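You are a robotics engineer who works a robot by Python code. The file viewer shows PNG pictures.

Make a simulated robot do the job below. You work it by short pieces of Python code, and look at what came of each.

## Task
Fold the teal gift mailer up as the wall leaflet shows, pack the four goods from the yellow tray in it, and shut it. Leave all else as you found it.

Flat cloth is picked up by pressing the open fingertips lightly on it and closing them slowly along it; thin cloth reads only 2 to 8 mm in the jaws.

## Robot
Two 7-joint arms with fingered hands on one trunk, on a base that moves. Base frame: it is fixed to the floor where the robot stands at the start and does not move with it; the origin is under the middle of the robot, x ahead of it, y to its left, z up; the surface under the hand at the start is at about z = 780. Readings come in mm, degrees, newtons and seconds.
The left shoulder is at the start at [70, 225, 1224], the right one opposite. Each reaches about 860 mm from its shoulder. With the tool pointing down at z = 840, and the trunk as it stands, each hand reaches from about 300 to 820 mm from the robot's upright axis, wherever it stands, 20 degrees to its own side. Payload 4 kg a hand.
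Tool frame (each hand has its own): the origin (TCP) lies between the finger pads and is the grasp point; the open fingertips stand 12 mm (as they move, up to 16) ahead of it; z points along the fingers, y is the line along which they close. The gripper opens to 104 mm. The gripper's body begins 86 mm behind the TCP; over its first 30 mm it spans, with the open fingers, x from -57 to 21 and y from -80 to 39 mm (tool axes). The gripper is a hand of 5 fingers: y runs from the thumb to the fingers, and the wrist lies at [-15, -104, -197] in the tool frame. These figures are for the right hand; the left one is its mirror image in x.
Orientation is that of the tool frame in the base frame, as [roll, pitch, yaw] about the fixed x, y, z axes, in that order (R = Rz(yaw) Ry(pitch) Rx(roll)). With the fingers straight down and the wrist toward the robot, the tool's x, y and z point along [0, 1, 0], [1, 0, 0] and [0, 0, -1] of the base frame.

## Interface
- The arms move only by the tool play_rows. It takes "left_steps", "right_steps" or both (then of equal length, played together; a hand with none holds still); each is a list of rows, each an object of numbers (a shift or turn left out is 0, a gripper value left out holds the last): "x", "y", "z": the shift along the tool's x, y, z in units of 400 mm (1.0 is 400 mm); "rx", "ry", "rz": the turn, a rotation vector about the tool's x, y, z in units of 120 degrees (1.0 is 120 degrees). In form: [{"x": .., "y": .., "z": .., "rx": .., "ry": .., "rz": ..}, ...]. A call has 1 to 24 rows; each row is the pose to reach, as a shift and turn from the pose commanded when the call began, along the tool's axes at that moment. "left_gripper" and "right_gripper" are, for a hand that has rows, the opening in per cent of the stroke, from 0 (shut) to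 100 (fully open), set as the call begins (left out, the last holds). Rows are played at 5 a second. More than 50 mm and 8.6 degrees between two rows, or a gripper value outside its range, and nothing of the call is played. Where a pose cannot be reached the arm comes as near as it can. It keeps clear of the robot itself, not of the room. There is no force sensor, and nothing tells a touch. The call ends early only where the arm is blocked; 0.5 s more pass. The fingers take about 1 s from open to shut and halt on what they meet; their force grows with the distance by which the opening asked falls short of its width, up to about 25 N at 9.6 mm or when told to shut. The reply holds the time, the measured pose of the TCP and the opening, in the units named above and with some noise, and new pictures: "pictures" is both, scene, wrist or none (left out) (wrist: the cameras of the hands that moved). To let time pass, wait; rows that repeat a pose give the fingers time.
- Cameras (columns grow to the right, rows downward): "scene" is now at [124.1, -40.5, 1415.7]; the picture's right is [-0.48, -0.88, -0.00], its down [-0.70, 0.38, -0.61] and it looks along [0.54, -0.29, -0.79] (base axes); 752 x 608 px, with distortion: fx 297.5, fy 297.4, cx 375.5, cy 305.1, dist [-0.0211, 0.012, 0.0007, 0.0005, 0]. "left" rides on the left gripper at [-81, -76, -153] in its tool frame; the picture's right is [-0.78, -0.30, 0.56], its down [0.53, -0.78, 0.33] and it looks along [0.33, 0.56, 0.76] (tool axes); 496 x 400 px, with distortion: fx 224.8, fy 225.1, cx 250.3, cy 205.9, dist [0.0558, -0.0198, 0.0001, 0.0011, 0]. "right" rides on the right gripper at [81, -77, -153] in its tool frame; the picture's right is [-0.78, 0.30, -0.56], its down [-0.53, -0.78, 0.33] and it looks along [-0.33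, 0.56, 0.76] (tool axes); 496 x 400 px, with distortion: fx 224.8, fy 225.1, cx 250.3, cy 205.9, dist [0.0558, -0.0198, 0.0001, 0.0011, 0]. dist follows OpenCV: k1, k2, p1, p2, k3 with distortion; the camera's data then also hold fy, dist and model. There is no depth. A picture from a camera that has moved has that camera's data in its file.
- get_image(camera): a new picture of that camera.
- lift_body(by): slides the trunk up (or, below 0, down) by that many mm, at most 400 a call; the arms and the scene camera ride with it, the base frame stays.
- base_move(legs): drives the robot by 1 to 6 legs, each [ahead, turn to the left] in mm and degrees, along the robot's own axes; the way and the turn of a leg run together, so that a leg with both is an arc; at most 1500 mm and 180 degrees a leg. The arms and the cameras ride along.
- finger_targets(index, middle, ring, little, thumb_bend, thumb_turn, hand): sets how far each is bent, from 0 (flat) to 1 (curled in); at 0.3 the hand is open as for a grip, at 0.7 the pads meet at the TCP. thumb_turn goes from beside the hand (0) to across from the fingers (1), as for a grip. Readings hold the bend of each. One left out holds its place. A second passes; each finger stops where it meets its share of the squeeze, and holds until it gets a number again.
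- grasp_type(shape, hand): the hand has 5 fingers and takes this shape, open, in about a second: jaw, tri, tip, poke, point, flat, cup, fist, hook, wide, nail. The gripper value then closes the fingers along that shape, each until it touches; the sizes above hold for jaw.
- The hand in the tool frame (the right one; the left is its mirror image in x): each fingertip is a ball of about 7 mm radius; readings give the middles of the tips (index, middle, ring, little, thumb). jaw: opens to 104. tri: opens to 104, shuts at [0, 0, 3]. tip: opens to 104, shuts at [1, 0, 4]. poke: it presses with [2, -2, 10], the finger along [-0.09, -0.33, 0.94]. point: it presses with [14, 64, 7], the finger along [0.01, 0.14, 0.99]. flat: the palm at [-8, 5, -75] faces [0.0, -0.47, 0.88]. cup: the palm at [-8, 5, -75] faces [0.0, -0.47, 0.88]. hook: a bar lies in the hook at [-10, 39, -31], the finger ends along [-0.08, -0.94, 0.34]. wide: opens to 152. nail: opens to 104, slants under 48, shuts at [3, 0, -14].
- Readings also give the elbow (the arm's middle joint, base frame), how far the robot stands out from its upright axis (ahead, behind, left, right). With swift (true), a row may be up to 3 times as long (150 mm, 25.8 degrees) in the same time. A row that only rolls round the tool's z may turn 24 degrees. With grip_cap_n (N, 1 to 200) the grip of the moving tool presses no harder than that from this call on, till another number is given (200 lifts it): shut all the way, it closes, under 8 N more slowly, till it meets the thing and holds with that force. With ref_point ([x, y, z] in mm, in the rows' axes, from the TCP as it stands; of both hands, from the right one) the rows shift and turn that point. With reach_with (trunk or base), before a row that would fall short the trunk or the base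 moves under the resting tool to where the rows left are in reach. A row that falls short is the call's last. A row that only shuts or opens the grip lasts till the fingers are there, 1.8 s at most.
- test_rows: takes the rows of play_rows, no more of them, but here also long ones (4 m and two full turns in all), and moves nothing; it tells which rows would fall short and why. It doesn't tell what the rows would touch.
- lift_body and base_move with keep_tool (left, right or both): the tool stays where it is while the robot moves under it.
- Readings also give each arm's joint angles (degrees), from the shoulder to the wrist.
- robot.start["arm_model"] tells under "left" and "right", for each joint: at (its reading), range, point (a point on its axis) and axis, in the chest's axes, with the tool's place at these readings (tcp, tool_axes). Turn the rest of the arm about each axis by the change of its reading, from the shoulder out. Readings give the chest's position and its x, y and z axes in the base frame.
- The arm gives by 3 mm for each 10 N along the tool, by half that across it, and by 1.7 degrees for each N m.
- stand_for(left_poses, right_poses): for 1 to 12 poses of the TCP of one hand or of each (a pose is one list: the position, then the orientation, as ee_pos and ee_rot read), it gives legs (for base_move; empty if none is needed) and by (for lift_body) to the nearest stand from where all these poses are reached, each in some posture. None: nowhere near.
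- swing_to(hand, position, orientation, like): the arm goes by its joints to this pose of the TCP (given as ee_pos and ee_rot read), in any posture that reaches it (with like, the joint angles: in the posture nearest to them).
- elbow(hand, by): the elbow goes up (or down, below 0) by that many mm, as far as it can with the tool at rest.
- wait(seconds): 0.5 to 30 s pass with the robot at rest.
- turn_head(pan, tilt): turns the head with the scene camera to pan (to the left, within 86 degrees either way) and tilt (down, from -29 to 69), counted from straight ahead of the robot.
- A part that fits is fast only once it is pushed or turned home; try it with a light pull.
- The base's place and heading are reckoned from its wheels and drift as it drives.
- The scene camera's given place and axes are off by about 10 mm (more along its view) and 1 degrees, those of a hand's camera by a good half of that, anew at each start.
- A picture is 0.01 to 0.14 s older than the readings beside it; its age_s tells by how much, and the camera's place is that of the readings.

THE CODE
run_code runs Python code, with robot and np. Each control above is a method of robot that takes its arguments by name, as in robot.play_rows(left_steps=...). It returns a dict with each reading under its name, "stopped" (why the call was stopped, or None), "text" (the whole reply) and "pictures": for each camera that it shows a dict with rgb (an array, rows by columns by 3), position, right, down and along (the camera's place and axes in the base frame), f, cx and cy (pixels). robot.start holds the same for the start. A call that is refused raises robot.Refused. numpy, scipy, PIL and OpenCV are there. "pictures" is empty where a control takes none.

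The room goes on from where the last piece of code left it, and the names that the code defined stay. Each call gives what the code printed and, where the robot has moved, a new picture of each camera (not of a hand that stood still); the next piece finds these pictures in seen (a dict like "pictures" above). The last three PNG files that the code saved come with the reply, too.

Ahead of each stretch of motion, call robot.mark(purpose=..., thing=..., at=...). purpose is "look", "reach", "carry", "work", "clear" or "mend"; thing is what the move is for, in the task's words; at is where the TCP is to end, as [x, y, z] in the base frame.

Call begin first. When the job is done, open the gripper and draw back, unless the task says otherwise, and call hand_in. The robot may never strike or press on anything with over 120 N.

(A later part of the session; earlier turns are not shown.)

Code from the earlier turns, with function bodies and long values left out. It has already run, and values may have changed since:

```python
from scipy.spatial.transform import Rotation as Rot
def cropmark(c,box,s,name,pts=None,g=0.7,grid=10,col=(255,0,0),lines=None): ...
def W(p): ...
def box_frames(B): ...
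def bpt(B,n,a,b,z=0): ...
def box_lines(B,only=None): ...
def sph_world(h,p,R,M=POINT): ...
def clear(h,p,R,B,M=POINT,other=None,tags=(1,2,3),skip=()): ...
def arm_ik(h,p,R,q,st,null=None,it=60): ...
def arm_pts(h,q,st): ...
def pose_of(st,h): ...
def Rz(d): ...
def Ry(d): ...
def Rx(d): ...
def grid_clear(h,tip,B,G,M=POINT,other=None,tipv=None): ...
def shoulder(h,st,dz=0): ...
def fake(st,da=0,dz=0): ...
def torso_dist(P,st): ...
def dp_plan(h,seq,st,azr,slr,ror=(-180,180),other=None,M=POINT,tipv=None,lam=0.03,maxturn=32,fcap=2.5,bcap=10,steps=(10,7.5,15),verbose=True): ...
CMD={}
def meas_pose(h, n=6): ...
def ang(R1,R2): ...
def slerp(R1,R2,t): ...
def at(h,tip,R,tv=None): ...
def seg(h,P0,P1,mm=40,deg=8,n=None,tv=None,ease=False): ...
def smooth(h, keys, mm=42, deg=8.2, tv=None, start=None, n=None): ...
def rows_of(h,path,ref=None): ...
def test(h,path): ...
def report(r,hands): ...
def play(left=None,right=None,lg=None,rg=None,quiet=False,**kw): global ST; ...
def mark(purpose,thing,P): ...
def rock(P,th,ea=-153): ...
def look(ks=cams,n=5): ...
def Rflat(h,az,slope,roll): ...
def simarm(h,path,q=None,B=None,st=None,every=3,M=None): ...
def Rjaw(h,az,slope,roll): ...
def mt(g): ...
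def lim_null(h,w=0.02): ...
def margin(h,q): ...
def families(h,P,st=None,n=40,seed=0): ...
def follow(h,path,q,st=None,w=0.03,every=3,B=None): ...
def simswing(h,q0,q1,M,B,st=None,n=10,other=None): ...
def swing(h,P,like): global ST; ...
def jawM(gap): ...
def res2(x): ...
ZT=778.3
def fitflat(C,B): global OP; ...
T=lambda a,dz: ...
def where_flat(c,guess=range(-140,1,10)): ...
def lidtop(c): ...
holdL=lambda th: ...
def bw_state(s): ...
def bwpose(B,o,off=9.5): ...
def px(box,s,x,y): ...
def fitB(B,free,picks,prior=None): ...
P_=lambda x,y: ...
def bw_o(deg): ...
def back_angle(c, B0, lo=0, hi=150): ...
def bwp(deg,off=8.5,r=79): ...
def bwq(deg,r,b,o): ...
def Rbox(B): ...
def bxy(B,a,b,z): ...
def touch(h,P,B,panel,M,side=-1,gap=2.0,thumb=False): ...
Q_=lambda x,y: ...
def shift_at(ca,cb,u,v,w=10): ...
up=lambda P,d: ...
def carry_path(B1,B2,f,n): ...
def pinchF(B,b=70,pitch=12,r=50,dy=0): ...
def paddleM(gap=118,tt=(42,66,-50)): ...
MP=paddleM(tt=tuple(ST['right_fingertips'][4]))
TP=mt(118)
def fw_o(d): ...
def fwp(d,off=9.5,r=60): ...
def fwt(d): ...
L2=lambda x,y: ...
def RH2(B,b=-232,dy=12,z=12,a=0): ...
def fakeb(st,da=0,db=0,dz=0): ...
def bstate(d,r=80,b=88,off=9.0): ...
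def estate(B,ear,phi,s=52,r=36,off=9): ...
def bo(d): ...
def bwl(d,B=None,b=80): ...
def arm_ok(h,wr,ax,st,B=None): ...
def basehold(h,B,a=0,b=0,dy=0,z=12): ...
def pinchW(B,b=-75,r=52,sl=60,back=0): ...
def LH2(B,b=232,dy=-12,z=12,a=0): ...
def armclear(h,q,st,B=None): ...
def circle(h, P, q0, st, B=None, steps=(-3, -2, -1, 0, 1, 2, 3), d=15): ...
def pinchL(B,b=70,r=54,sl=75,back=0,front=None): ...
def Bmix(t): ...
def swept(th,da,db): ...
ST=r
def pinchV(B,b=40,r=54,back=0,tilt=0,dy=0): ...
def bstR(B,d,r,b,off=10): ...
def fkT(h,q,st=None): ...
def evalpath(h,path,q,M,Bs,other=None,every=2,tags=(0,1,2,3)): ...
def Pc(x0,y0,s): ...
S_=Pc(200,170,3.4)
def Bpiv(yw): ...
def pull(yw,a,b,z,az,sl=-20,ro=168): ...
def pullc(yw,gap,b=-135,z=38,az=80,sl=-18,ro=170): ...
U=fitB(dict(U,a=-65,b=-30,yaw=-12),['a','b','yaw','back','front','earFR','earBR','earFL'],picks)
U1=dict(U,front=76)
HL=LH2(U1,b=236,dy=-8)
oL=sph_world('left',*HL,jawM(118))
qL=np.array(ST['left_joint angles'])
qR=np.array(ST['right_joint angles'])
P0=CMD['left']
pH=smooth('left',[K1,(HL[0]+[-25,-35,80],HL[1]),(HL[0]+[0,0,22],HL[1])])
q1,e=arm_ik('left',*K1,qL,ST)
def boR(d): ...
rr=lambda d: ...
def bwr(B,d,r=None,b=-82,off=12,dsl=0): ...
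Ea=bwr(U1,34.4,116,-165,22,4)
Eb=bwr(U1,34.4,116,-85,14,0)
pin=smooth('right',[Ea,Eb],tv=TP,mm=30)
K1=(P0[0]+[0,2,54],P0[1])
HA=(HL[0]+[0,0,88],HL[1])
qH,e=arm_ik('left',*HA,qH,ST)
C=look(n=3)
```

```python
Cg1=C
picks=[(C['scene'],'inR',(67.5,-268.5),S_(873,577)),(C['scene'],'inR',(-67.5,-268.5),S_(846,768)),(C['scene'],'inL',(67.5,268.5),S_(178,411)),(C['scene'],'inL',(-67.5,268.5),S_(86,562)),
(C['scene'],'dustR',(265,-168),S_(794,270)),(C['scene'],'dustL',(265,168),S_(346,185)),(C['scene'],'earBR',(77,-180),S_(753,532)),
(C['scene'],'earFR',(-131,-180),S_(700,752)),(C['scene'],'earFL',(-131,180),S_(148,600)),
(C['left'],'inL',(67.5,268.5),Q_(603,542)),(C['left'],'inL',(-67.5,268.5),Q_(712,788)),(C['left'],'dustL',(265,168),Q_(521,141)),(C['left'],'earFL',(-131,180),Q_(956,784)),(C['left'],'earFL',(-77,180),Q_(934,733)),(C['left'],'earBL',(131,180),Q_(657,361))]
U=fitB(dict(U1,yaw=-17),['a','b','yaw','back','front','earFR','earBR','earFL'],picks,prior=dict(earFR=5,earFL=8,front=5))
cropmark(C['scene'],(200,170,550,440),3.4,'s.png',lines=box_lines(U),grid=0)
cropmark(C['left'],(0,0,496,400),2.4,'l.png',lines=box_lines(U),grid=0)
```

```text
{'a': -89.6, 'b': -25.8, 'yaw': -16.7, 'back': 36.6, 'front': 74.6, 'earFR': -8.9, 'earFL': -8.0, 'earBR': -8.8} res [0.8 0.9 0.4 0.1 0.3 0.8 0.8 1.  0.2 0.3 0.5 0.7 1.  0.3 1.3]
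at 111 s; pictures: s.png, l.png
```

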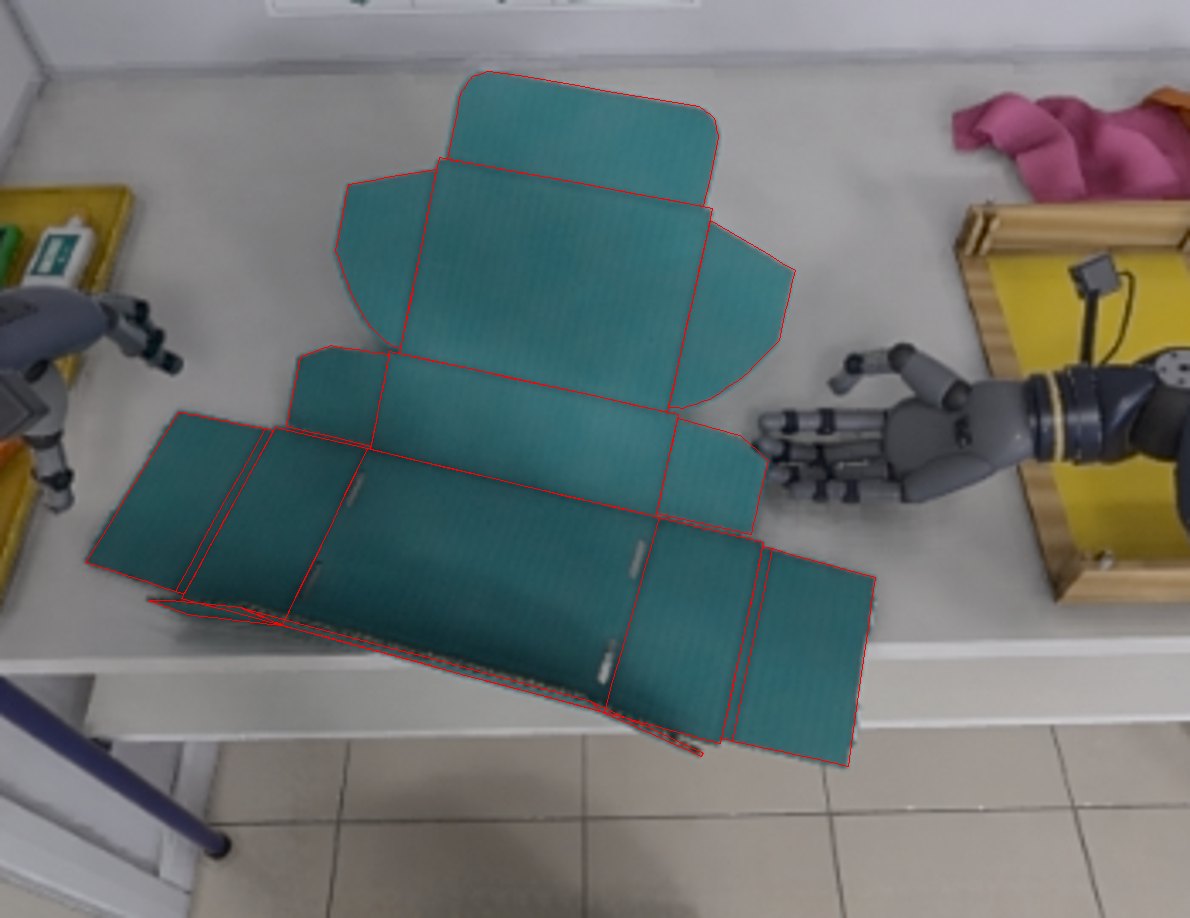

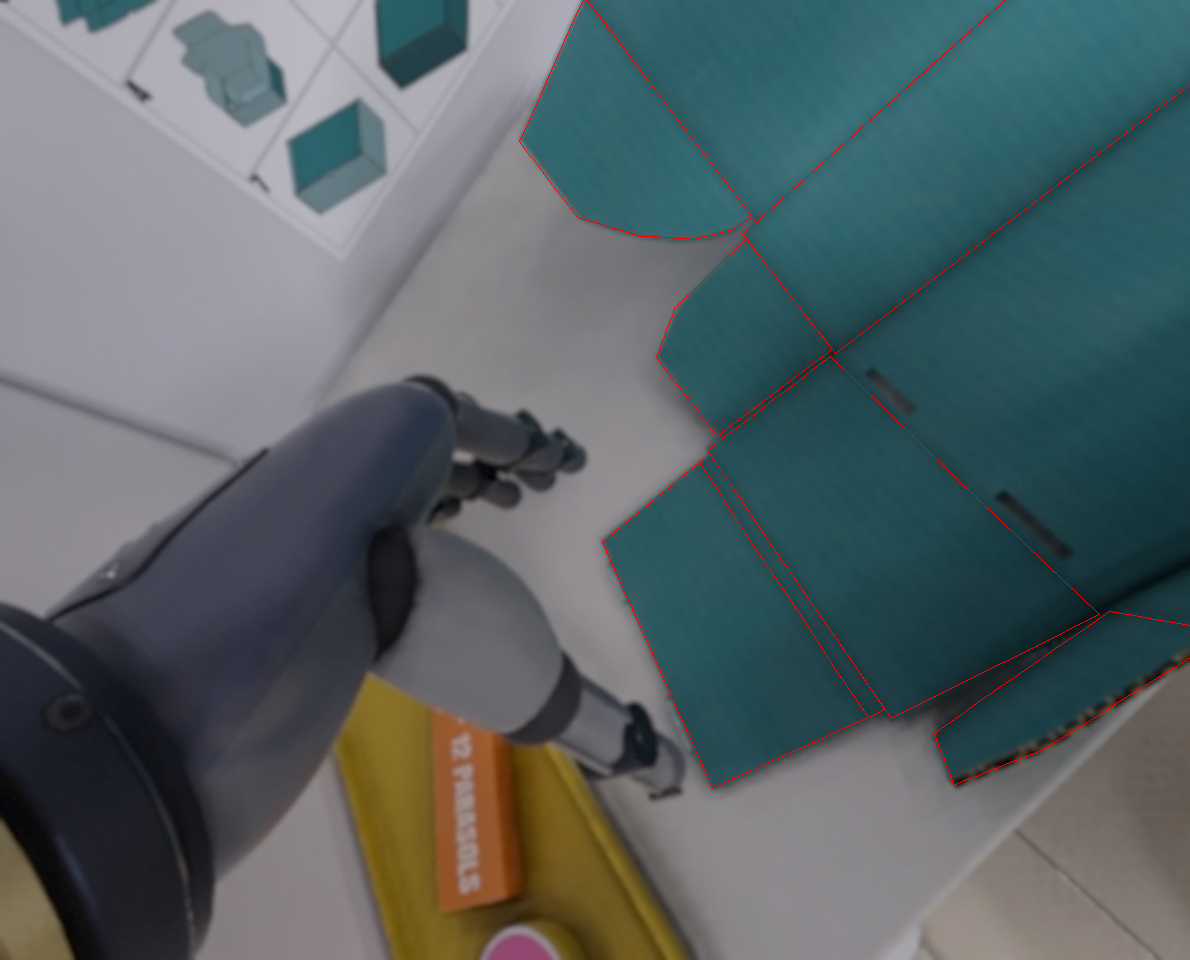

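```python
C=look(n=8)
p,R=pose_of(ST,'right'); tips=p+np.array(ST['right_fingertips'])@R.T
cropmark(C['scene'],(385,275,465,335),12,'s.png',pts=W(tips),lines=box_lines(U),grid=0)
cropmark(C['right'],(130,100,370,330),4,'r.png',pts=W(tips),lines=box_lines(U),grid=0)
Rb,tb=box_frames(U)['earBR']; print(((tips-tb)@Rb).round(1))
Rb,tb=box_frames(dict(U,earBR=0))['earBR']; print(((tips-tb)@Rb).round(1))
```

```text
[[ 156.3 -175.     1. ]
 [ 141.2 -176.2    8.1]
 [ 122.7 -183.6    8.9]
 [ 114.6 -203.8   19.3]
 [ 194.  -224.1  -16.5]]
[[ 156.3 -174.4   -8.9]
 [ 141.2 -176.7   -2. ]
 [ 122.7 -184.1   -2.4]
 [ 114.6 -205.7    4.8]
 [ 194.  -220.2  -33.7]]
at 111 s; pictures: s.png, r.png
```

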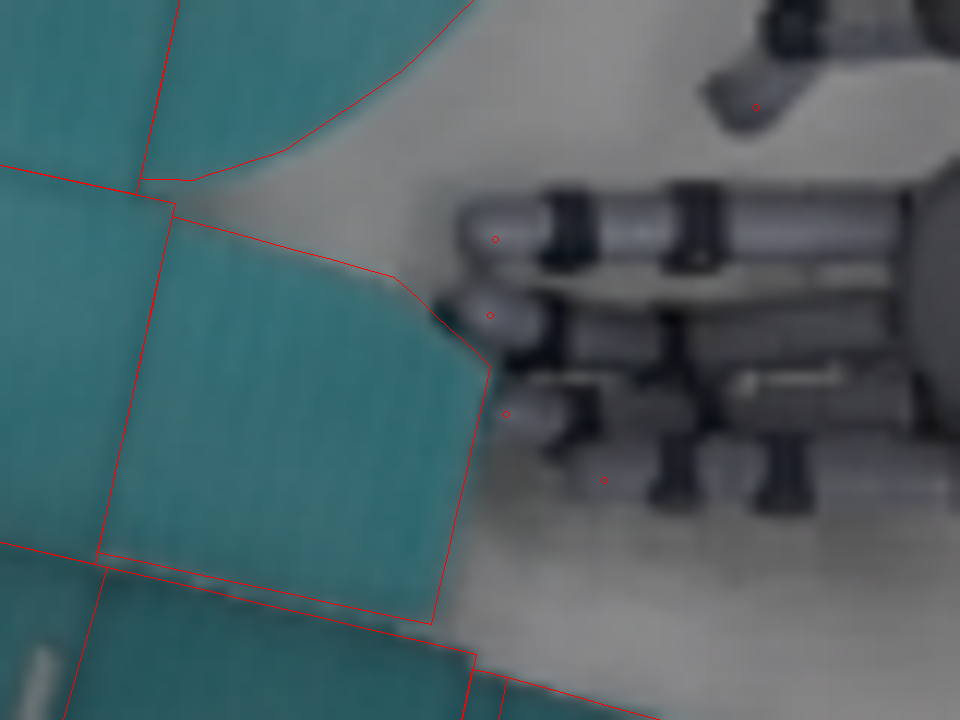

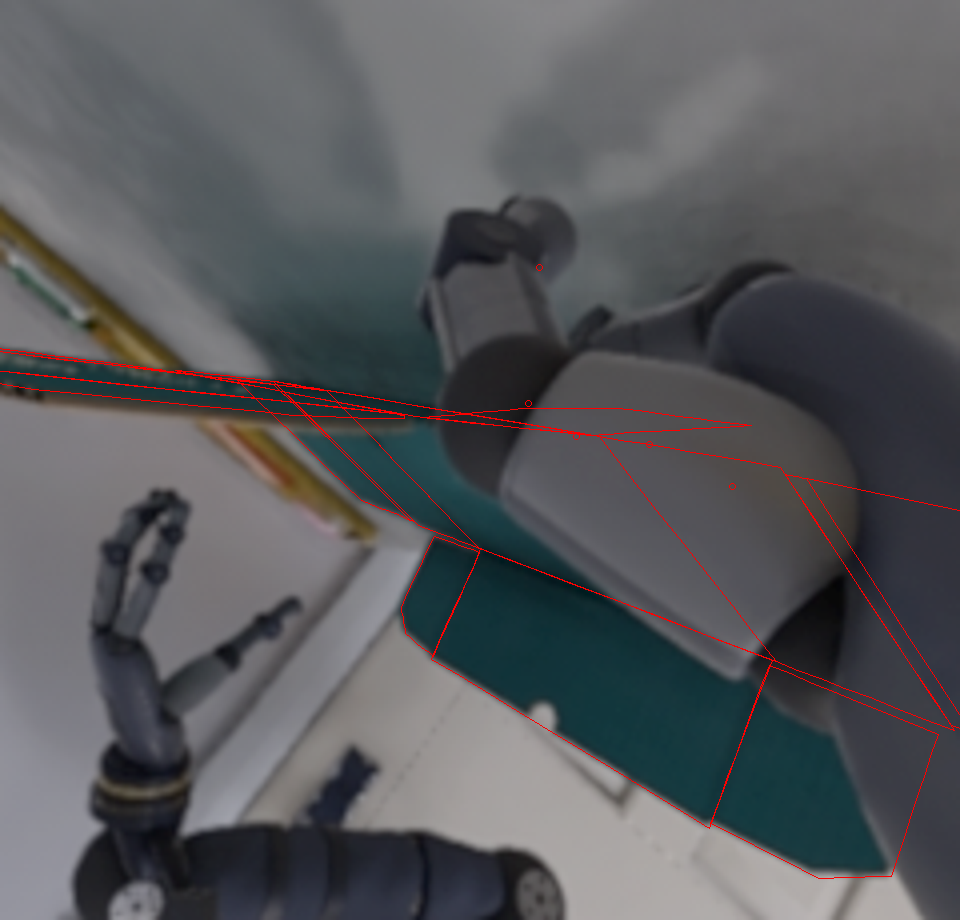

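```python
U['earBR']=0; U['back']=37
qL=np.array(ST['left_joint angles']); qR=np.array(ST['right_joint angles'])
HL=LH2(U,b=234,dy=-8,z=783.5-ZT,a=-1)
R0=CMD['right']; Rb_=(R0[0]+Rbox(U)@np.array([14,-16,2]),R0[1])
Ea=bwr(U,36,118,-170,26,4); Eb=bwr(U,36,116,-88,16,0)
pin=smooth('right',[Rb_,Ea,Eb],tv=TP,mm=30)
evalpath('right',pin,qR,MP,[U],every=2); print([clear('right',*P,U,MP,tags=(0,1,2,3))[0] for P in pin])
zs=[858,830,806,795,789,783.5]; pL=[(np.r_[(CMD['left'][0]+(HL[0]-CMD['left'][0])*min(1,(i+1)/3))[:2],z],slerp(CMD['left'][1],HL[1],min(1,(i+1)/3))) for i,z in enumerate(zs)]
follow('left',pL,qL,every=5)
mark('reach','back wall of the teal gift mailer',Eb)
play(left=pL,right=pin)
print(ST['left_fingertips'])
C=look(n=3)
cropmark(C['scene'],(200,170,550,440),3.4,'s.png',lines=box_lines(U),grid=0)
```

```text
0 [ 25.  30. -23.  62. 111. -79.  73.] err 0.0 elbow [-342. -496.  970.] (24, 'rackF')
   2 [ 22.  25. -16.  63. 111. -69.  70.] err 0.0 elbow [-351. -470.  951.] (8, 'rackF')
   4 [ 23.  18. -16.  62. 108. -66.  71.] err 0.0 elbow [-339. -434.  942.] (2, 'rackF')
   5 [ 23.  16. -16.  62. 106. -65.  71.] err 0.0 elbow [-338. -422.  938.] (1, 'rackF')
n 6 margin 36 hand (5.4, 'lid', 0) 5
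[(10.7, 'table', 1), (13.9, 'table', 1), (17.0, 'table', 1), (13.5, 'dustR', 0), (9.1, 'dustR', 0), (5.4, 'lid', 0)]
   0 [  9.  32.   0. 106.  43. -76. -12.] err 0.0 elbow [-410.  291.  951.] (48, 'handle')
   5 [  7.  32.  -5.  96.  44. -64. -18.] err 0.0 elbow [-419.  288.  947.] (53, 'handle')
stopped: None t 113.3 chest z 1223.2
  left tcp [-23.  198.2 792.3] off [ 0.3 -0.5  8.8] 2.1 deg w 99.0 idx [ 25.7 170.1 791.2] thumb [-76.4 223.6 788.2] elbow [-423.  275.  939.] 
     q [6.3, 29.0, -1.0, 97.0, 42.7, -65.2, -21.2] bend [0.31, 0.31, 0.31, 0.31, 0.17, 0.97]
  right tcp [  44.6 -192.9  886. ] off [-0.2 -1.   1. ] 0.0 deg w 49.3 idx [  70.  -168.3  839.7] thumb [  87.3 -230.1  835.9] elbow [-336. -437.  944.] 
     q [24.5, 18.8, -21.7, 61.7, 112.1, -61.7, 69.7] bend [0.3, 0.3, 0.26, 0.3, 1.0, 0.2]
[[-5.2, 55.9, 3.0], [10.4, 57.5, 3.4], [26.9, 59.6, 0.4], [42.8, 56.2, -18.6], [0.8, -59.3, 2.0]]
at 113 s; pictures: scene, right, left, s.png
```

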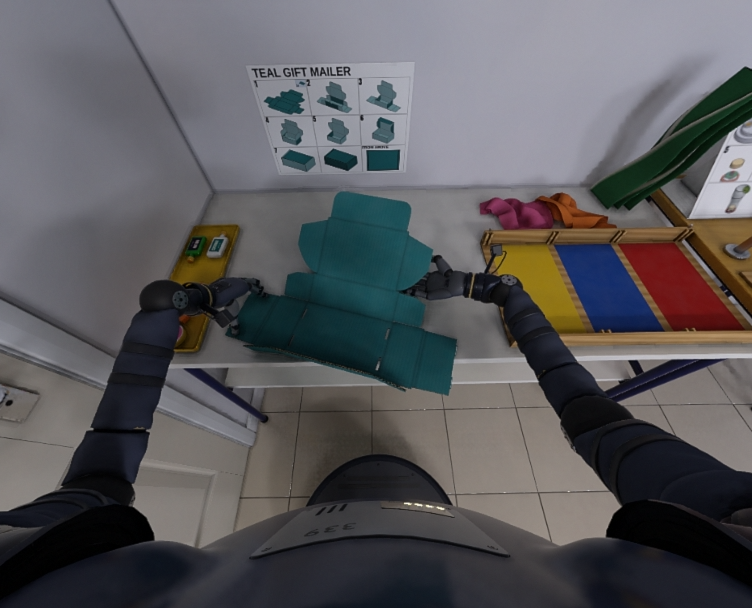

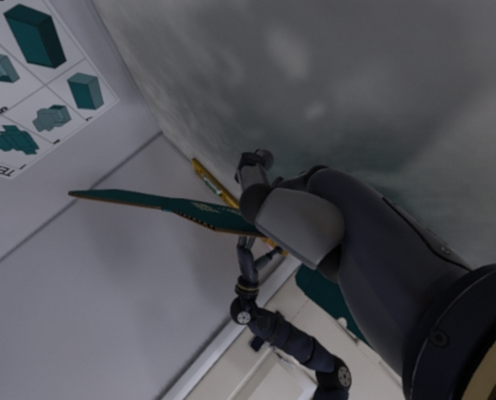

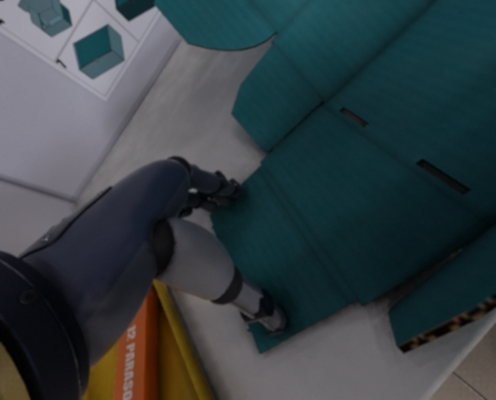

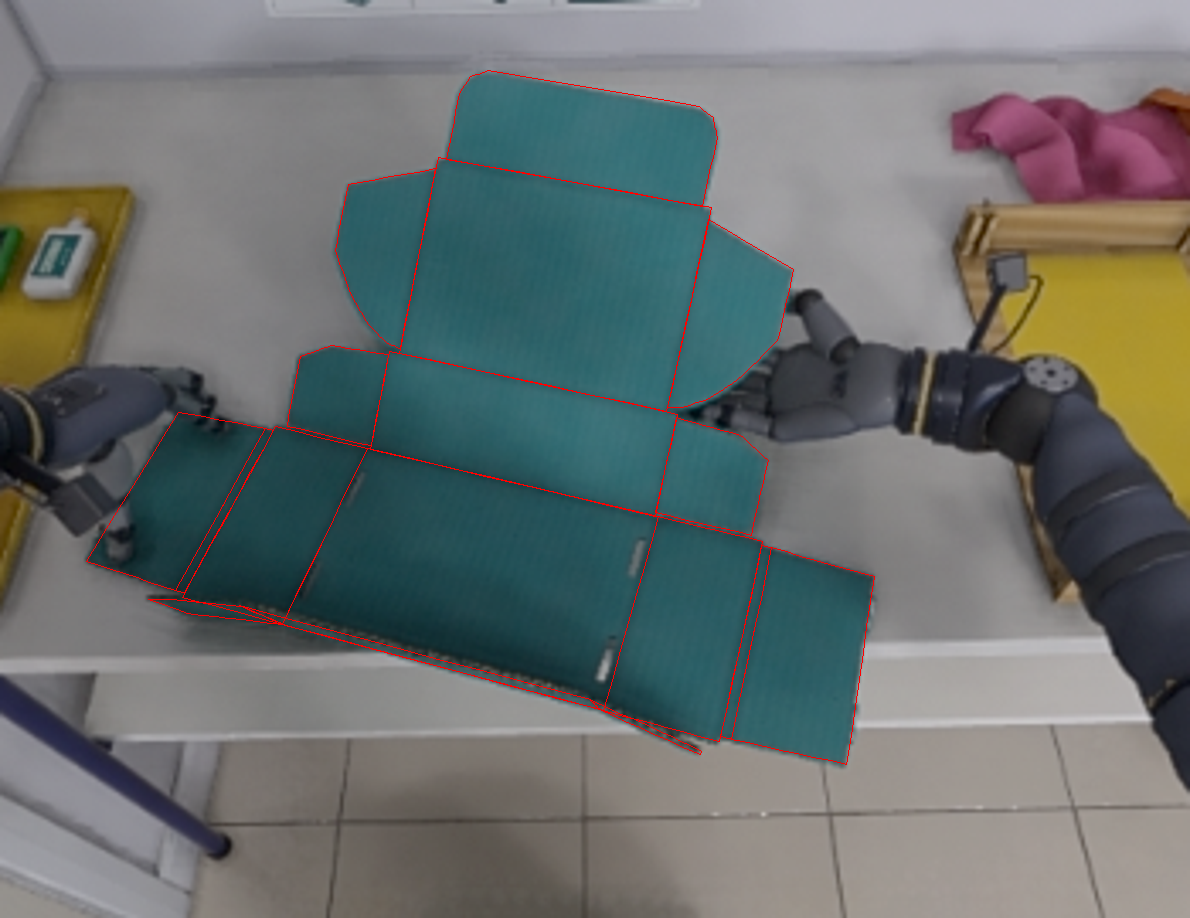

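```python
qR=np.array(ST['right_joint angles'])
pm,Rm_=pose_of(ST,'left'); w_=Rot.from_matrix(CMD['left'][1].T@Rm_).as_rotvec(); print(np.degrees(w_).round(2))
HL2=(CMD['left'][0]+[0,0,-2.0],CMD['left'][1]@Rx(np.degrees(w_[0])*1.15))
rr=lambda d: np.interp(d,[35,55,97,112,124,137],[115,102,100,92,78,60])
def bwt(B,d,gap=0.0):
    Bx=dict(B,back=d); P=bwr(B,d,off=14); return touch('right',P,Bx,'lid' if rr(d)>85 else 'back',MP,gap=gap)
DS=(44,53,63,74,86,98,109,118,126,132,137)
stroke=[bwt(U,d) for d in DS]
oL=sph_world('left',*pose_of(ST,'left'),jawM(118))
pr=CMD['right']
for d,P in zip(DS,stroke):
    print(d,P[0].round(),round(np.linalg.norm(P[0]-pr[0])),round(ang(P[1],pr[1]),1),clear('right',*P,dict(U,back=d),MP,other=oL,tags=(0,))[:1],clear('right',*P,dict(U,back=d),MP,other=oL)[:3]); pr=P
follow('right',stroke,qR,every=2)
print(test('right',stroke))
```

```text
[-2.    0.6  -0.06]
44 [  31. -179.  897.] 22 7.1 [(0.7, 'lid', 0)] [(1.8, 'earBR', 1), (4.3, 'back', 1), (5.1, 'dustR', 1)]
53 [  17. -172.  906.] 18 8.2 [(0.7, 'back', 0)] [(4.3, 'earBR', 1), (4.9, 'back', 1), (6.5, 'dustR', 1)]
63 [   5. -163.  918.] 19 9.7 [(-0.2, 'back', 0)] [(4.6, 'earBR', 1), (5.1, 'dustR', 1), (6.3, 'back', 1)]
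74 [ -11. -154.  929.] 21 9.5 [(-0.4, 'dustR', 0)] [(5.0, 'dustR', 1), (7.4, 'lid', 1), (7.8, 'earBR', 1)]
86 [ -31. -144.  936.] 23 8.1 [(0.1, 'dustR', 0)] [(6.1, 'dustR', 1), (7.5, 'lid', 1), (11.0, 'earBR', 1)]
98 [ -53. -135.  938.] 24 6.8 [(0.6, 'dustR', 0)] [(7.4, 'dustR', 1), (7.4, 'lid', 1), (12.5, 'back', 1)]
109 [ -72. -128.  931.] 22 5.5 [(0.7, 'lid', 0)] [(7.2, 'dustR', 1), (7.2, 'lid', 1), (9.3, 'back', 1)]
118 [ -89. -121.  916.] 23 3.0 [(-5.8, 'lid', 0)] [(0.2, 'back', 1), (0.2, 'lid', 1), (0.7, 'dustR', 1)]
126 [ -91. -120.  906.] 10 2.7 [(0.7, 'back', 0)] [(6.2, 'back', 1), (8.2, 'earBR', 1), (8.8, 'lid', 1)]
132 [ -94. -118.  896.] 11 2.0 [(0.7, 'back', 0)] [(5.7, 'back', 1), (7.8, 'earBR', 1), (13.9, 'lid', 1)]
137 [ -95. -117.  888.] 8 1.7 [(0.7, 'back', 0)] [(5.3, 'back', 1), (7.5, 'earBR', 1), (19.3, 'lid', 1)]
   0 [ 26.  20. -23.  65. 108. -64.  70.] err 0.0 elbow [-333. -441.  949.] (22, 'rackF')
   2 [ 31.  23. -29.  70. 102. -71.  73.] err 0.0 elbow [-310. -458.  970.] (72, 'rackF')
   4 [ 38.  26. -37.  77.  96. -78.  76.] err 0.0 elbow [-288. -470.  994.] (85, 'torso')
   6 [ 40.  28. -43.  86.  92. -79.  77.] err 0.0 elbow [-285. -480. 1003.] (89, 'torso')
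   8 [ 39.  29. -48.  89.  88. -76.  77.] err 0.0 elbow [-288. -485. 1003.] (90, 'torso')
   10 [ 40.  29. -51.  89.  86. -74.  76.] err 0.0 elbow [-287. -485. 1005.] (91, 'torso')
every row is in reach
at 113 s; pictures: scene
```

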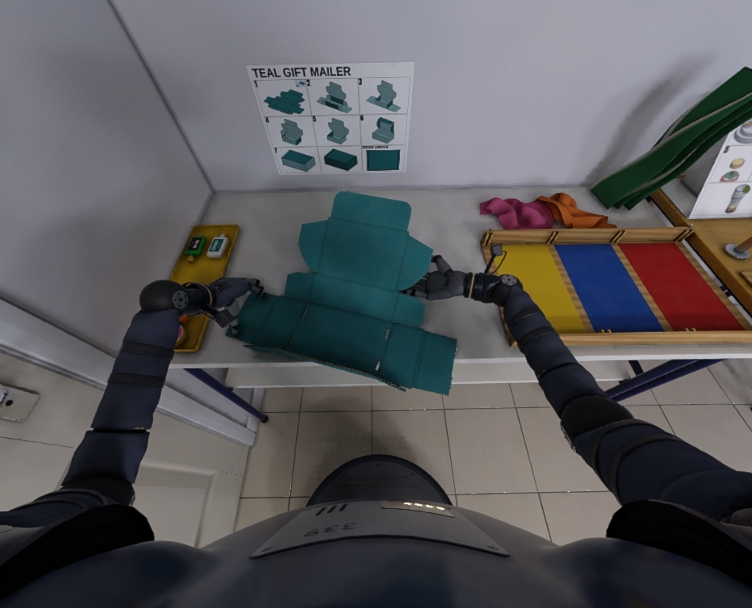

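```python
def touchP(h,P,B,panel,M,gap=0.0,side=-1,thumb=False):
    R,t=box_frames(B)[panel]; S=sph_world(h,*P,M); S=S[(S[:,4]==0)&((M[:,1]<0)==thumb)]; q=(S[:,:3]-t)@R
    d=(side*q[:,2]-S[:,3]-1.5).min(); return (P[0]+R[:,2]*side*(gap-d),P[1])
def bwt(B,d,gap=0.5): return touchP('right',bwr(B,d,b=-74,off=14),dict(B,back=d),'back',MP,gap)
DS=(43,51,59,67,76,87,98,109,118,126,132,137)
stroke=[bwt(U,d) for d in DS]
print([clear('right',*P,dict(U,back=d),MP,other=oL,tags=(0,1,2,3))[:2] for d,P in zip(DS,stroke)])
mark('work','back wall of the teal gift mailer',stroke[-1])
play(left=[HL2],right=stroke)
print(ST['left_fingertips'])
C=look(n=3); Bx=dict(U,back=137)
cropmark(C['scene'],(200,220,550,490),3.4,'s.png',lines=box_lines(Bx),grid=0)
cropmark(C['left'],(0,0,496,400),2.4,'l.png',lines=box_lines(Bx),grid=0)
```

```text
[[(1.2, 'lid', 0), (1.4, 'earBR', 1)], [(1.2, 'back', 0), (1.2, 'lid', 0)], [(1.2, 'back', 0), (1.2, 'lid', 0)], [(1.2, 'lid', 0), (1.3, 'dustR', 0)], [(1.2, 'dustR', 0), (1.3, 'lid', 0)], [(1.2, 'dustR', 0), (1.8, 'lid', 0)], [(1.2, 'dustR', 0), (1.3, 'lid', 0)], [(1.2, 'lid', 0), (1.6, 'dustR', 0)], [(1.2, 'lid', 0), (1.5, 'back', 0)], [(1.2, 'back', 0), (1.5, 'earBR', 0)], [(1.2, 'back', 0), (1.5, 'earBR', 0)], [(1.2, 'back', 0), (1.4, 'earBR', 0)]]
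stopped: None t 116.2 chest z 1223.0
  left tcp [-22.1 198.9 791.3] off [1.2 0.3 9.8] 0.7 deg w 102.8 idx [ 26.4 170.5 790.5] thumb [-76.6 224.8 788.4] elbow [-422.  273.  938.] 
     q [6.1, 29.2, -0.8, 96.7, 43.6, -64.6, -22.3] bend [0.31, 0.3, 0.31, 0.31, 0.3, 0.98]
  right tcp [ -93.2 -111.   889.4] off [-1.  -1.1  1.2] 0.9 deg w 49.6 idx [ -60.8 -100.3  842.2] thumb [ -18.4 -121.3  885.6] elbow [-285. -471.  999.] 
     q [38.7, 27.1, -48.7, 89.5, 82.7, -76.6, 76.0] bend [0.3, 0.24, 0.26, 0.29, 1.0, 0.2]
[[-5.2, 55.9, 3.0], [10.9, 59.2, 3.8], [26.9, 59.6, 0.4], [42.8, 56.2, -18.6], [0.2, -60.4, 0.5]]
at 117 s; pictures: scene, right, left, s.png, l.png
```

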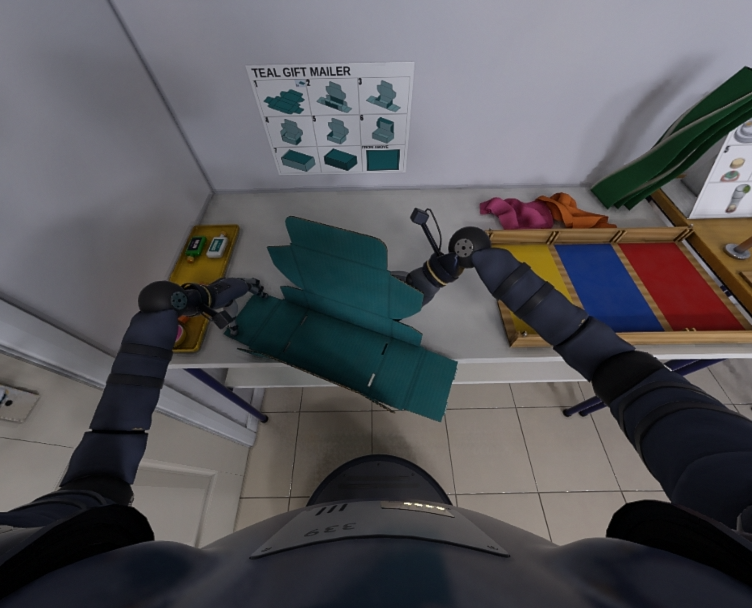

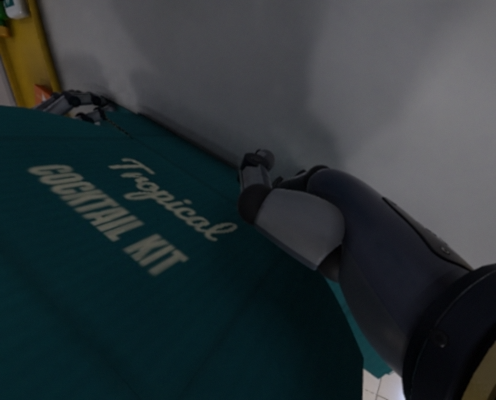

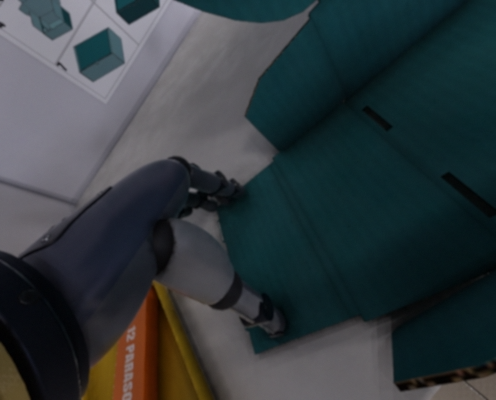

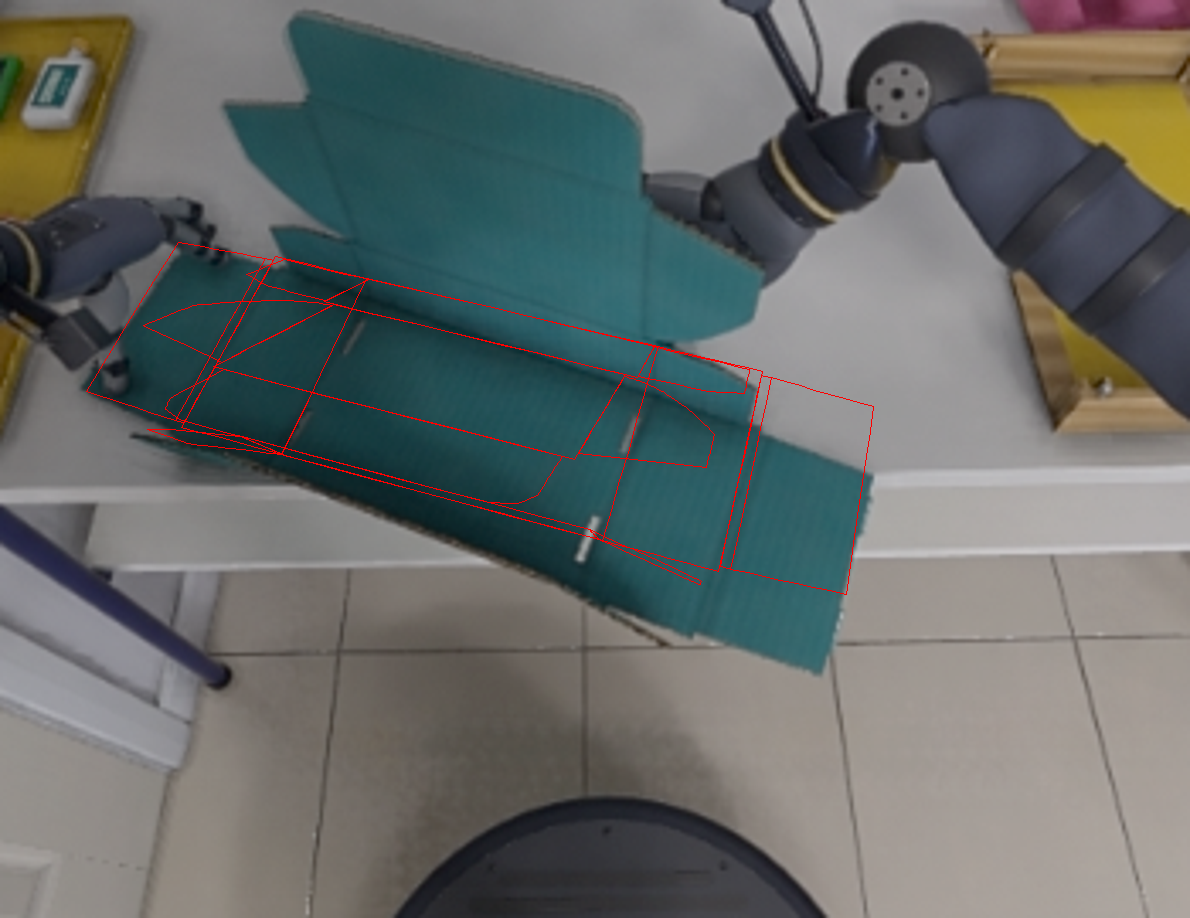

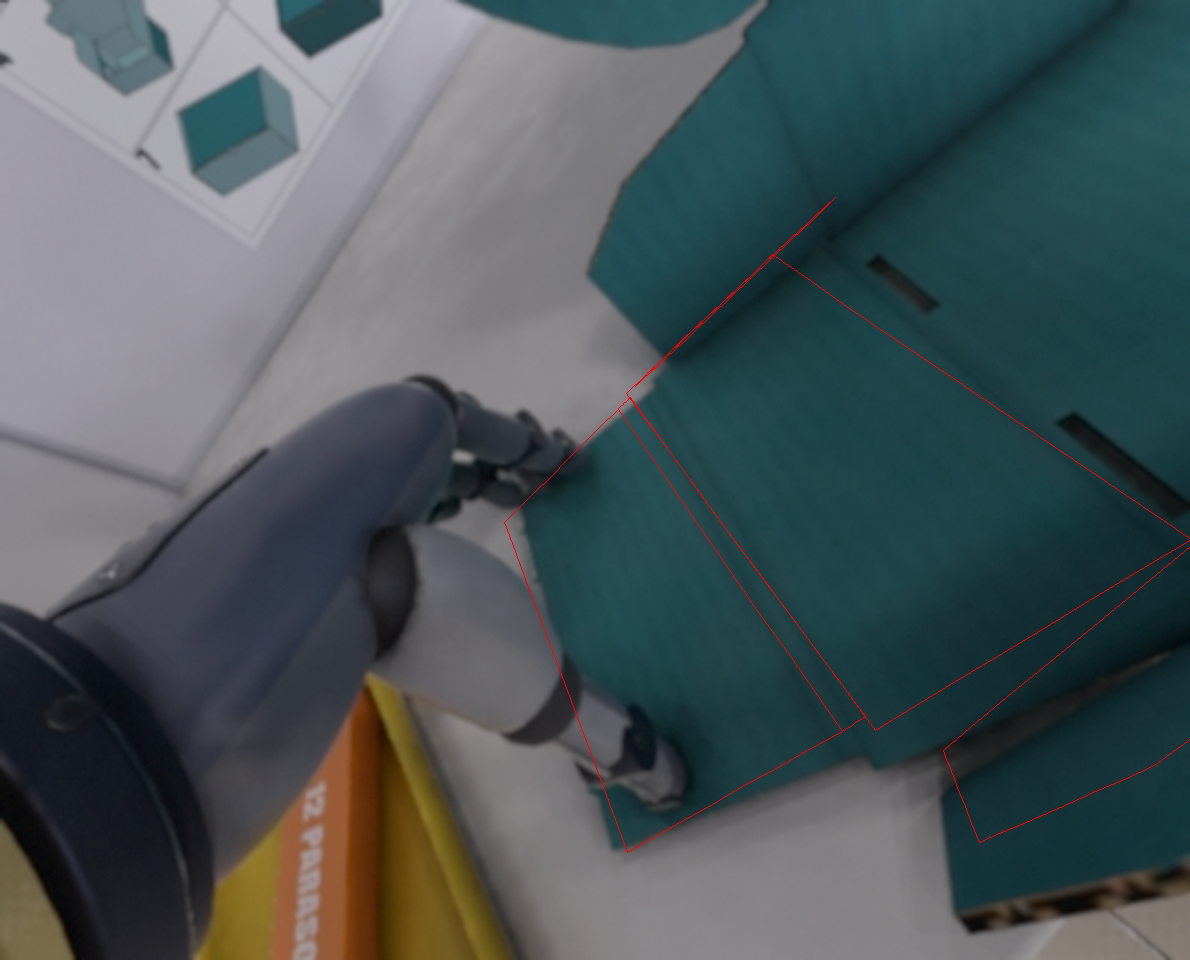

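```python
S2=Pc(200,220,3.4)
picks=[(C['scene'],'inR',(67.5,-268.5),S2(873,476)),(C['scene'],'inR',(-67.5,-268.5),S2(822,674)),(C['scene'],'inL',(67.5,268.5),S2(185,249)),(C['scene'],'inL',(-67.5,268.5),S2(82,386)),
(C['scene'],'dustR',(265,-168),S2(765,270)),(C['scene'],'dustL',(265,168),S2(224,103)),(C['scene'],'earBL',(131,180),S2(272,229)),(C['scene'],'earBR',(131,-180),S2(757,391)),(C['scene'],'outR',(-74.5,-189),S2(694,637)),
(C['scene'],'earFR',(-131,-180),S2(668,645)),(C['scene'],'earFL',(-131,180),S2(132,436)),(C['scene'],'lid',(296.5,-102.5),S2(654,209)),(C['scene'],'lid',(296.5,102.5),S2(304,97)),
(C['left'],'inL',(-67.5,268.5),Q_(613,849)),(C['left'],'outL',(-74.5,189),Q_(876,770)),(C['left'],'earBL',(131,180),Q_(588,273)),(C['left'],'base',(74.5,113),Q_(826,243)),(C['left'],'earFL',(-131,180),Q_(961,922)),(C['left'],'earFL',(-77,180),Q_(942,797)),
(C['left'],'base',(39.5,107.5),Q_(903,284)),(C['scene'],'base',(-39.5,-107.5),S2(588,539))]
U2=fitB(dict(U,yaw=-23,a=-115,back=95),['a','b','yaw','back','lid','front'],picks)
U3=fitB(dict(U2),['a','b','yaw','back','lid','front','roll','dz','outL','outR','tilt'],picks,prior=dict(dz=20))
cropmark(C['scene'],(200,220,550,490),3.4,'s.png',lines=box_lines(U3),grid=0)
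cropmark(C['left'],(0,0,496,400),2.4,'l.png',lines=box_lines(U3),grid=0)
for B in (U2,U3):
    p,R=pose_of(ST,'right'); tips=p+np.array(ST['right_fingertips'])@R.T; Rb,tb=box_frames(B)['back']; print(((tips-tb)@Rb).round(1))
p,R=pose_of(ST,'left'); tips=p+np.array(ST['left_fingertips'])@R.T; print(((tips-[U2['a'],U2['b'],ZT])@Rbox(U2)).round(1))
```

```text
{'a': -115.9, 'b': -19.7, 'yaw': -22.9, 'back': 88.5, 'front': 75.7, 'earFR': -8.9, 'earFL': -8.0, 'earBR': 0, 'lid': 4.9} res [2.1 2.1 2.5 0.5 1.2 0.4 1.5 1.1 1.7 2.5 0.5 1.9 0.3 0.9 1.5 1.6 3.3 2.4 0.9 3.4 0.9]
{'a': -117.1, 'b': -20.1, 'yaw': -23.0, 'back': 91.5, 'front': 74.9, 'earFR': -8.9, 'earFL': -8.0, 'earBR': 0, 'lid': 3.1, 'roll': 0.6, 'dz': 4.9, 'outL': -1.3, 'outR': 3.9, 'tilt': -1.8} res [1.8 1.4 2.6 0.2 1.5 0.3 1.2 1.1 0.7 1.8 2.  1.9 0.1 1.  1.2 0.7 1.6 0.3 1.2 1.8 0.7]
[[ 137.8  -52.8   -5.9]
 [ 118.3  -69.4   -5.3]
 [ 116.6  -81.4   -4.2]
 [ 122.1 -104.7   -7.3]
 [ 182.4  -55.7  -52.1]]
[[ 135.9  -52.    -8.4]
 [ 116.4  -68.6   -7.3]
 [ 114.7  -80.5   -6.2]
 [ 120.1 -103.8   -9.5]
 [ 179.4  -54.8  -55.5]]
[[ 57.  230.5  12.2]
 [ 61.  246.5  11.7]
 [ 61.9 262.4  15.2]
 [ 58.3 278.3  34.2]
 [-59.  240.5  10.1]]
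at 117 s; pictures: s.png, l.png
```

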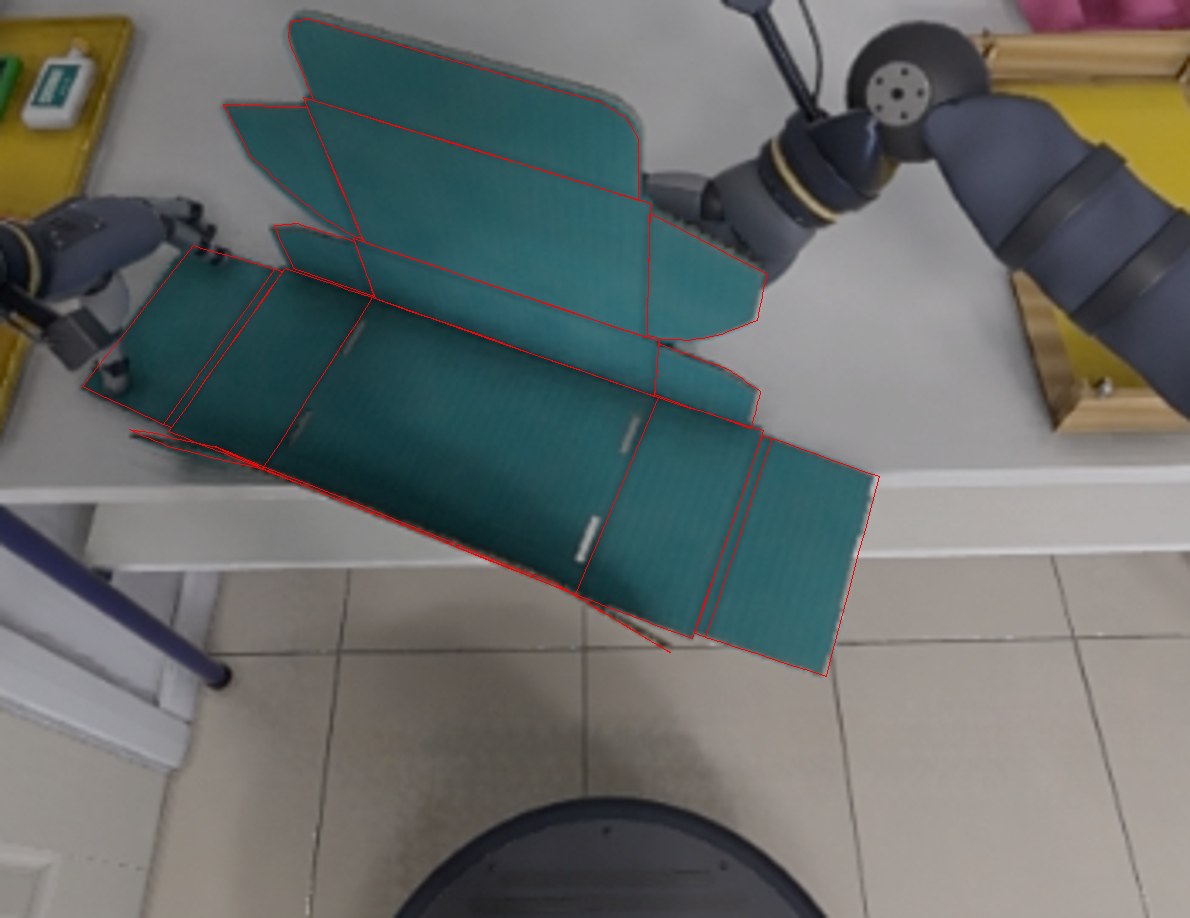

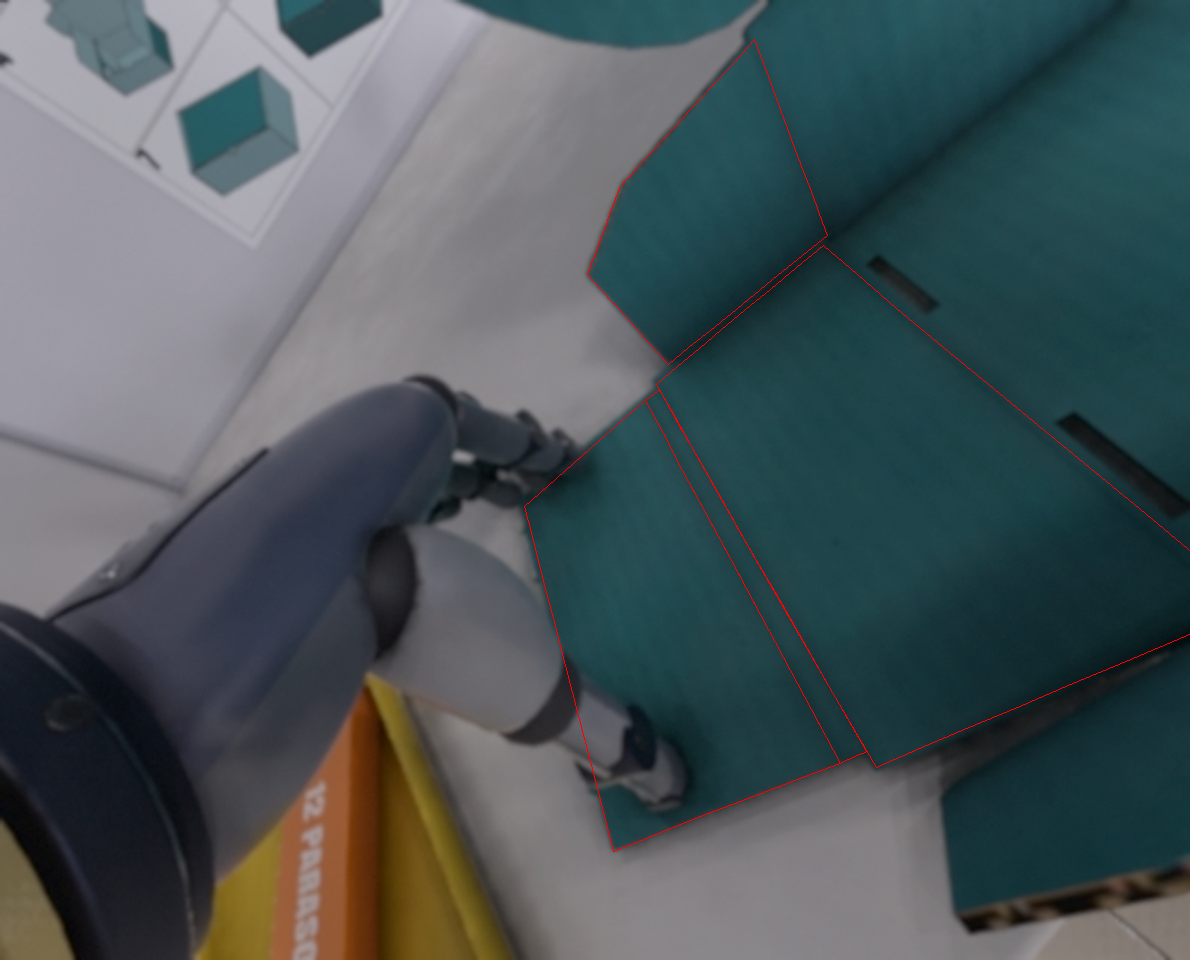

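```python
U=dict(U2,back=90,lid=4,a=-116.5,b=-20,yaw=-23); qR=np.array(ST['right_joint angles'])
def boA(d): return (np.interp(d,[52,70,90,108,138,170],[110,123,133,139,143,143]),np.interp(d,[52,70,90,108,138,170],[-21,-9,2,8,19,36]),np.interp(d,[52,138],[156,152]))
def lidp(B,th,ph,s,b=-62,gap=0.5,o=None):
    Bx=dict(B,back=th,lid=ph); az,sl,ro=boA(th+(ph if s>0 else 0)) if o is None else o; pn='lid' if s>0 else 'back'
    P=at('right',bpt(Bx,pn,149.7+s,b,-14),Rjaw('right',az+B['yaw'],sl,ro),TP); return Bx,touchP('right',P,Bx,pn,MP,gap)
S1_=[lidp(U,84,4,-12,b=-66,o=(146,14,152)),lidp(U,83,4,15,o=(142,10,152)),lidp(U,86,6,42,o=(140,8,152)),lidp(U,91,13,60),lidp(U,95,24,68),lidp(U,98,35,70),lidp(U,100,45,70),lidp(U,102,53,70)]
pr=CMD['right']
for Bx,P in S1_:
    print(Bx['back'],Bx['lid'],P[0].round(),round(np.linalg.norm(P[0]-pr[0])),round(ang(P[1],pr[1]),1),clear('right',*P,Bx,MP,other=oL)[:2],clear('left',*pose_of(ST,'left'),Bx,jawM(118),skip=('table','inL','rimL','outL'))[0]); pr=P
follow('right',[P for _,P in S1_],qR,every=2); print(test('right',[P for _,P in S1_]))
```

```text
84 4 [ -77. -118.  897.] 19 3.6 [(10.0, 'back', 1), (14.8, 'earBR', 1)] (42.6, 'earBL', 1)
83 4 [ -69. -119.  925.] 29 5.7 [(9.5, 'lid', 1), (10.5, 'back', 1)] (42.8, 'earBL', 1)
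86 6 [ -73. -118.  954.] 29 2.8 [(9.1, 'lid', 1), (11.3, 'dustR', 1)] (42.1, 'earBL', 1)
91 13 [ -88. -111.  974.] 26 3.3 [(7.9, 'lid', 1), (8.7, 'dustR', 1)] (40.5, 'earBL', 1)
95 24 [-114.  -97.  979.] 30 6.1 [(7.3, 'lid', 1), (9.3, 'dustR', 1)] (39.3, 'earBL', 1)
98 35 [-137.  -85.  972.] 26 5.6 [(6.5, 'lid', 1), (9.6, 'dustR', 1)] (38.5, 'earBL', 1)
100 45 [-154.  -75.  960.] 23 5.6 [(5.8, 'lid', 1), (9.8, 'dustR', 1)] (33.7, 'dustL', 3)
102 53 [-166.  -66.  948.] 20 5.3 [(5.3, 'lid', 1), (10.3, 'dustR', 1)] (34.7, 'dustL', 3)
   0 [ 39.  28. -48.  88.  85. -75.  77.] err 0.0 elbow [-286. -479. 1000.] (88, 'torso')
   2 [ 40.  31. -44.  94.  90. -74.  86.] err 0.0 elbow [-289. -494. 1008.] (94, 'torso')
   4 [ 42.  33. -48. 106.  85. -74.  99.] err 0.0 elbow [-286. -504. 1019.] (98, 'torso')
   6 [ 45.  32. -57. 114.  73. -75. 108.] err 0.0 elbow [-274. -498. 1026.] (98, 'torso')
   7 [ 47.  30. -61. 117.  67. -77. 113.] err 0.0 elbow [-266. -490. 1028.] (97, 'torso')
every row is in reach
at 118 s; pictures: scene
```

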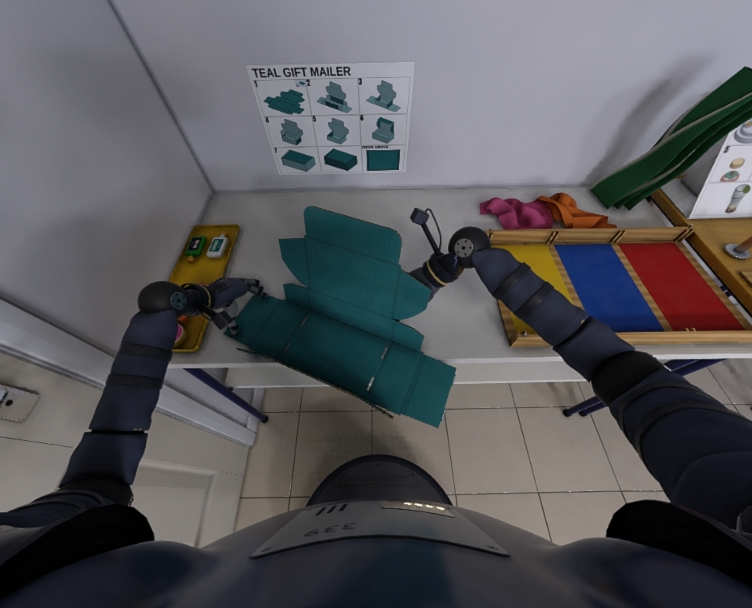

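```python
C=look(n=4)
cropmark(C['scene'],(200,190,550,460),3.4,'s.png',lines=box_lines(U),grid=0)
cropmark(C['left'],(0,0,496,400),2.4,'l.png',lines=box_lines(U),grid=0)
```

```text
at 118 s; pictures: s.png, l.png
```

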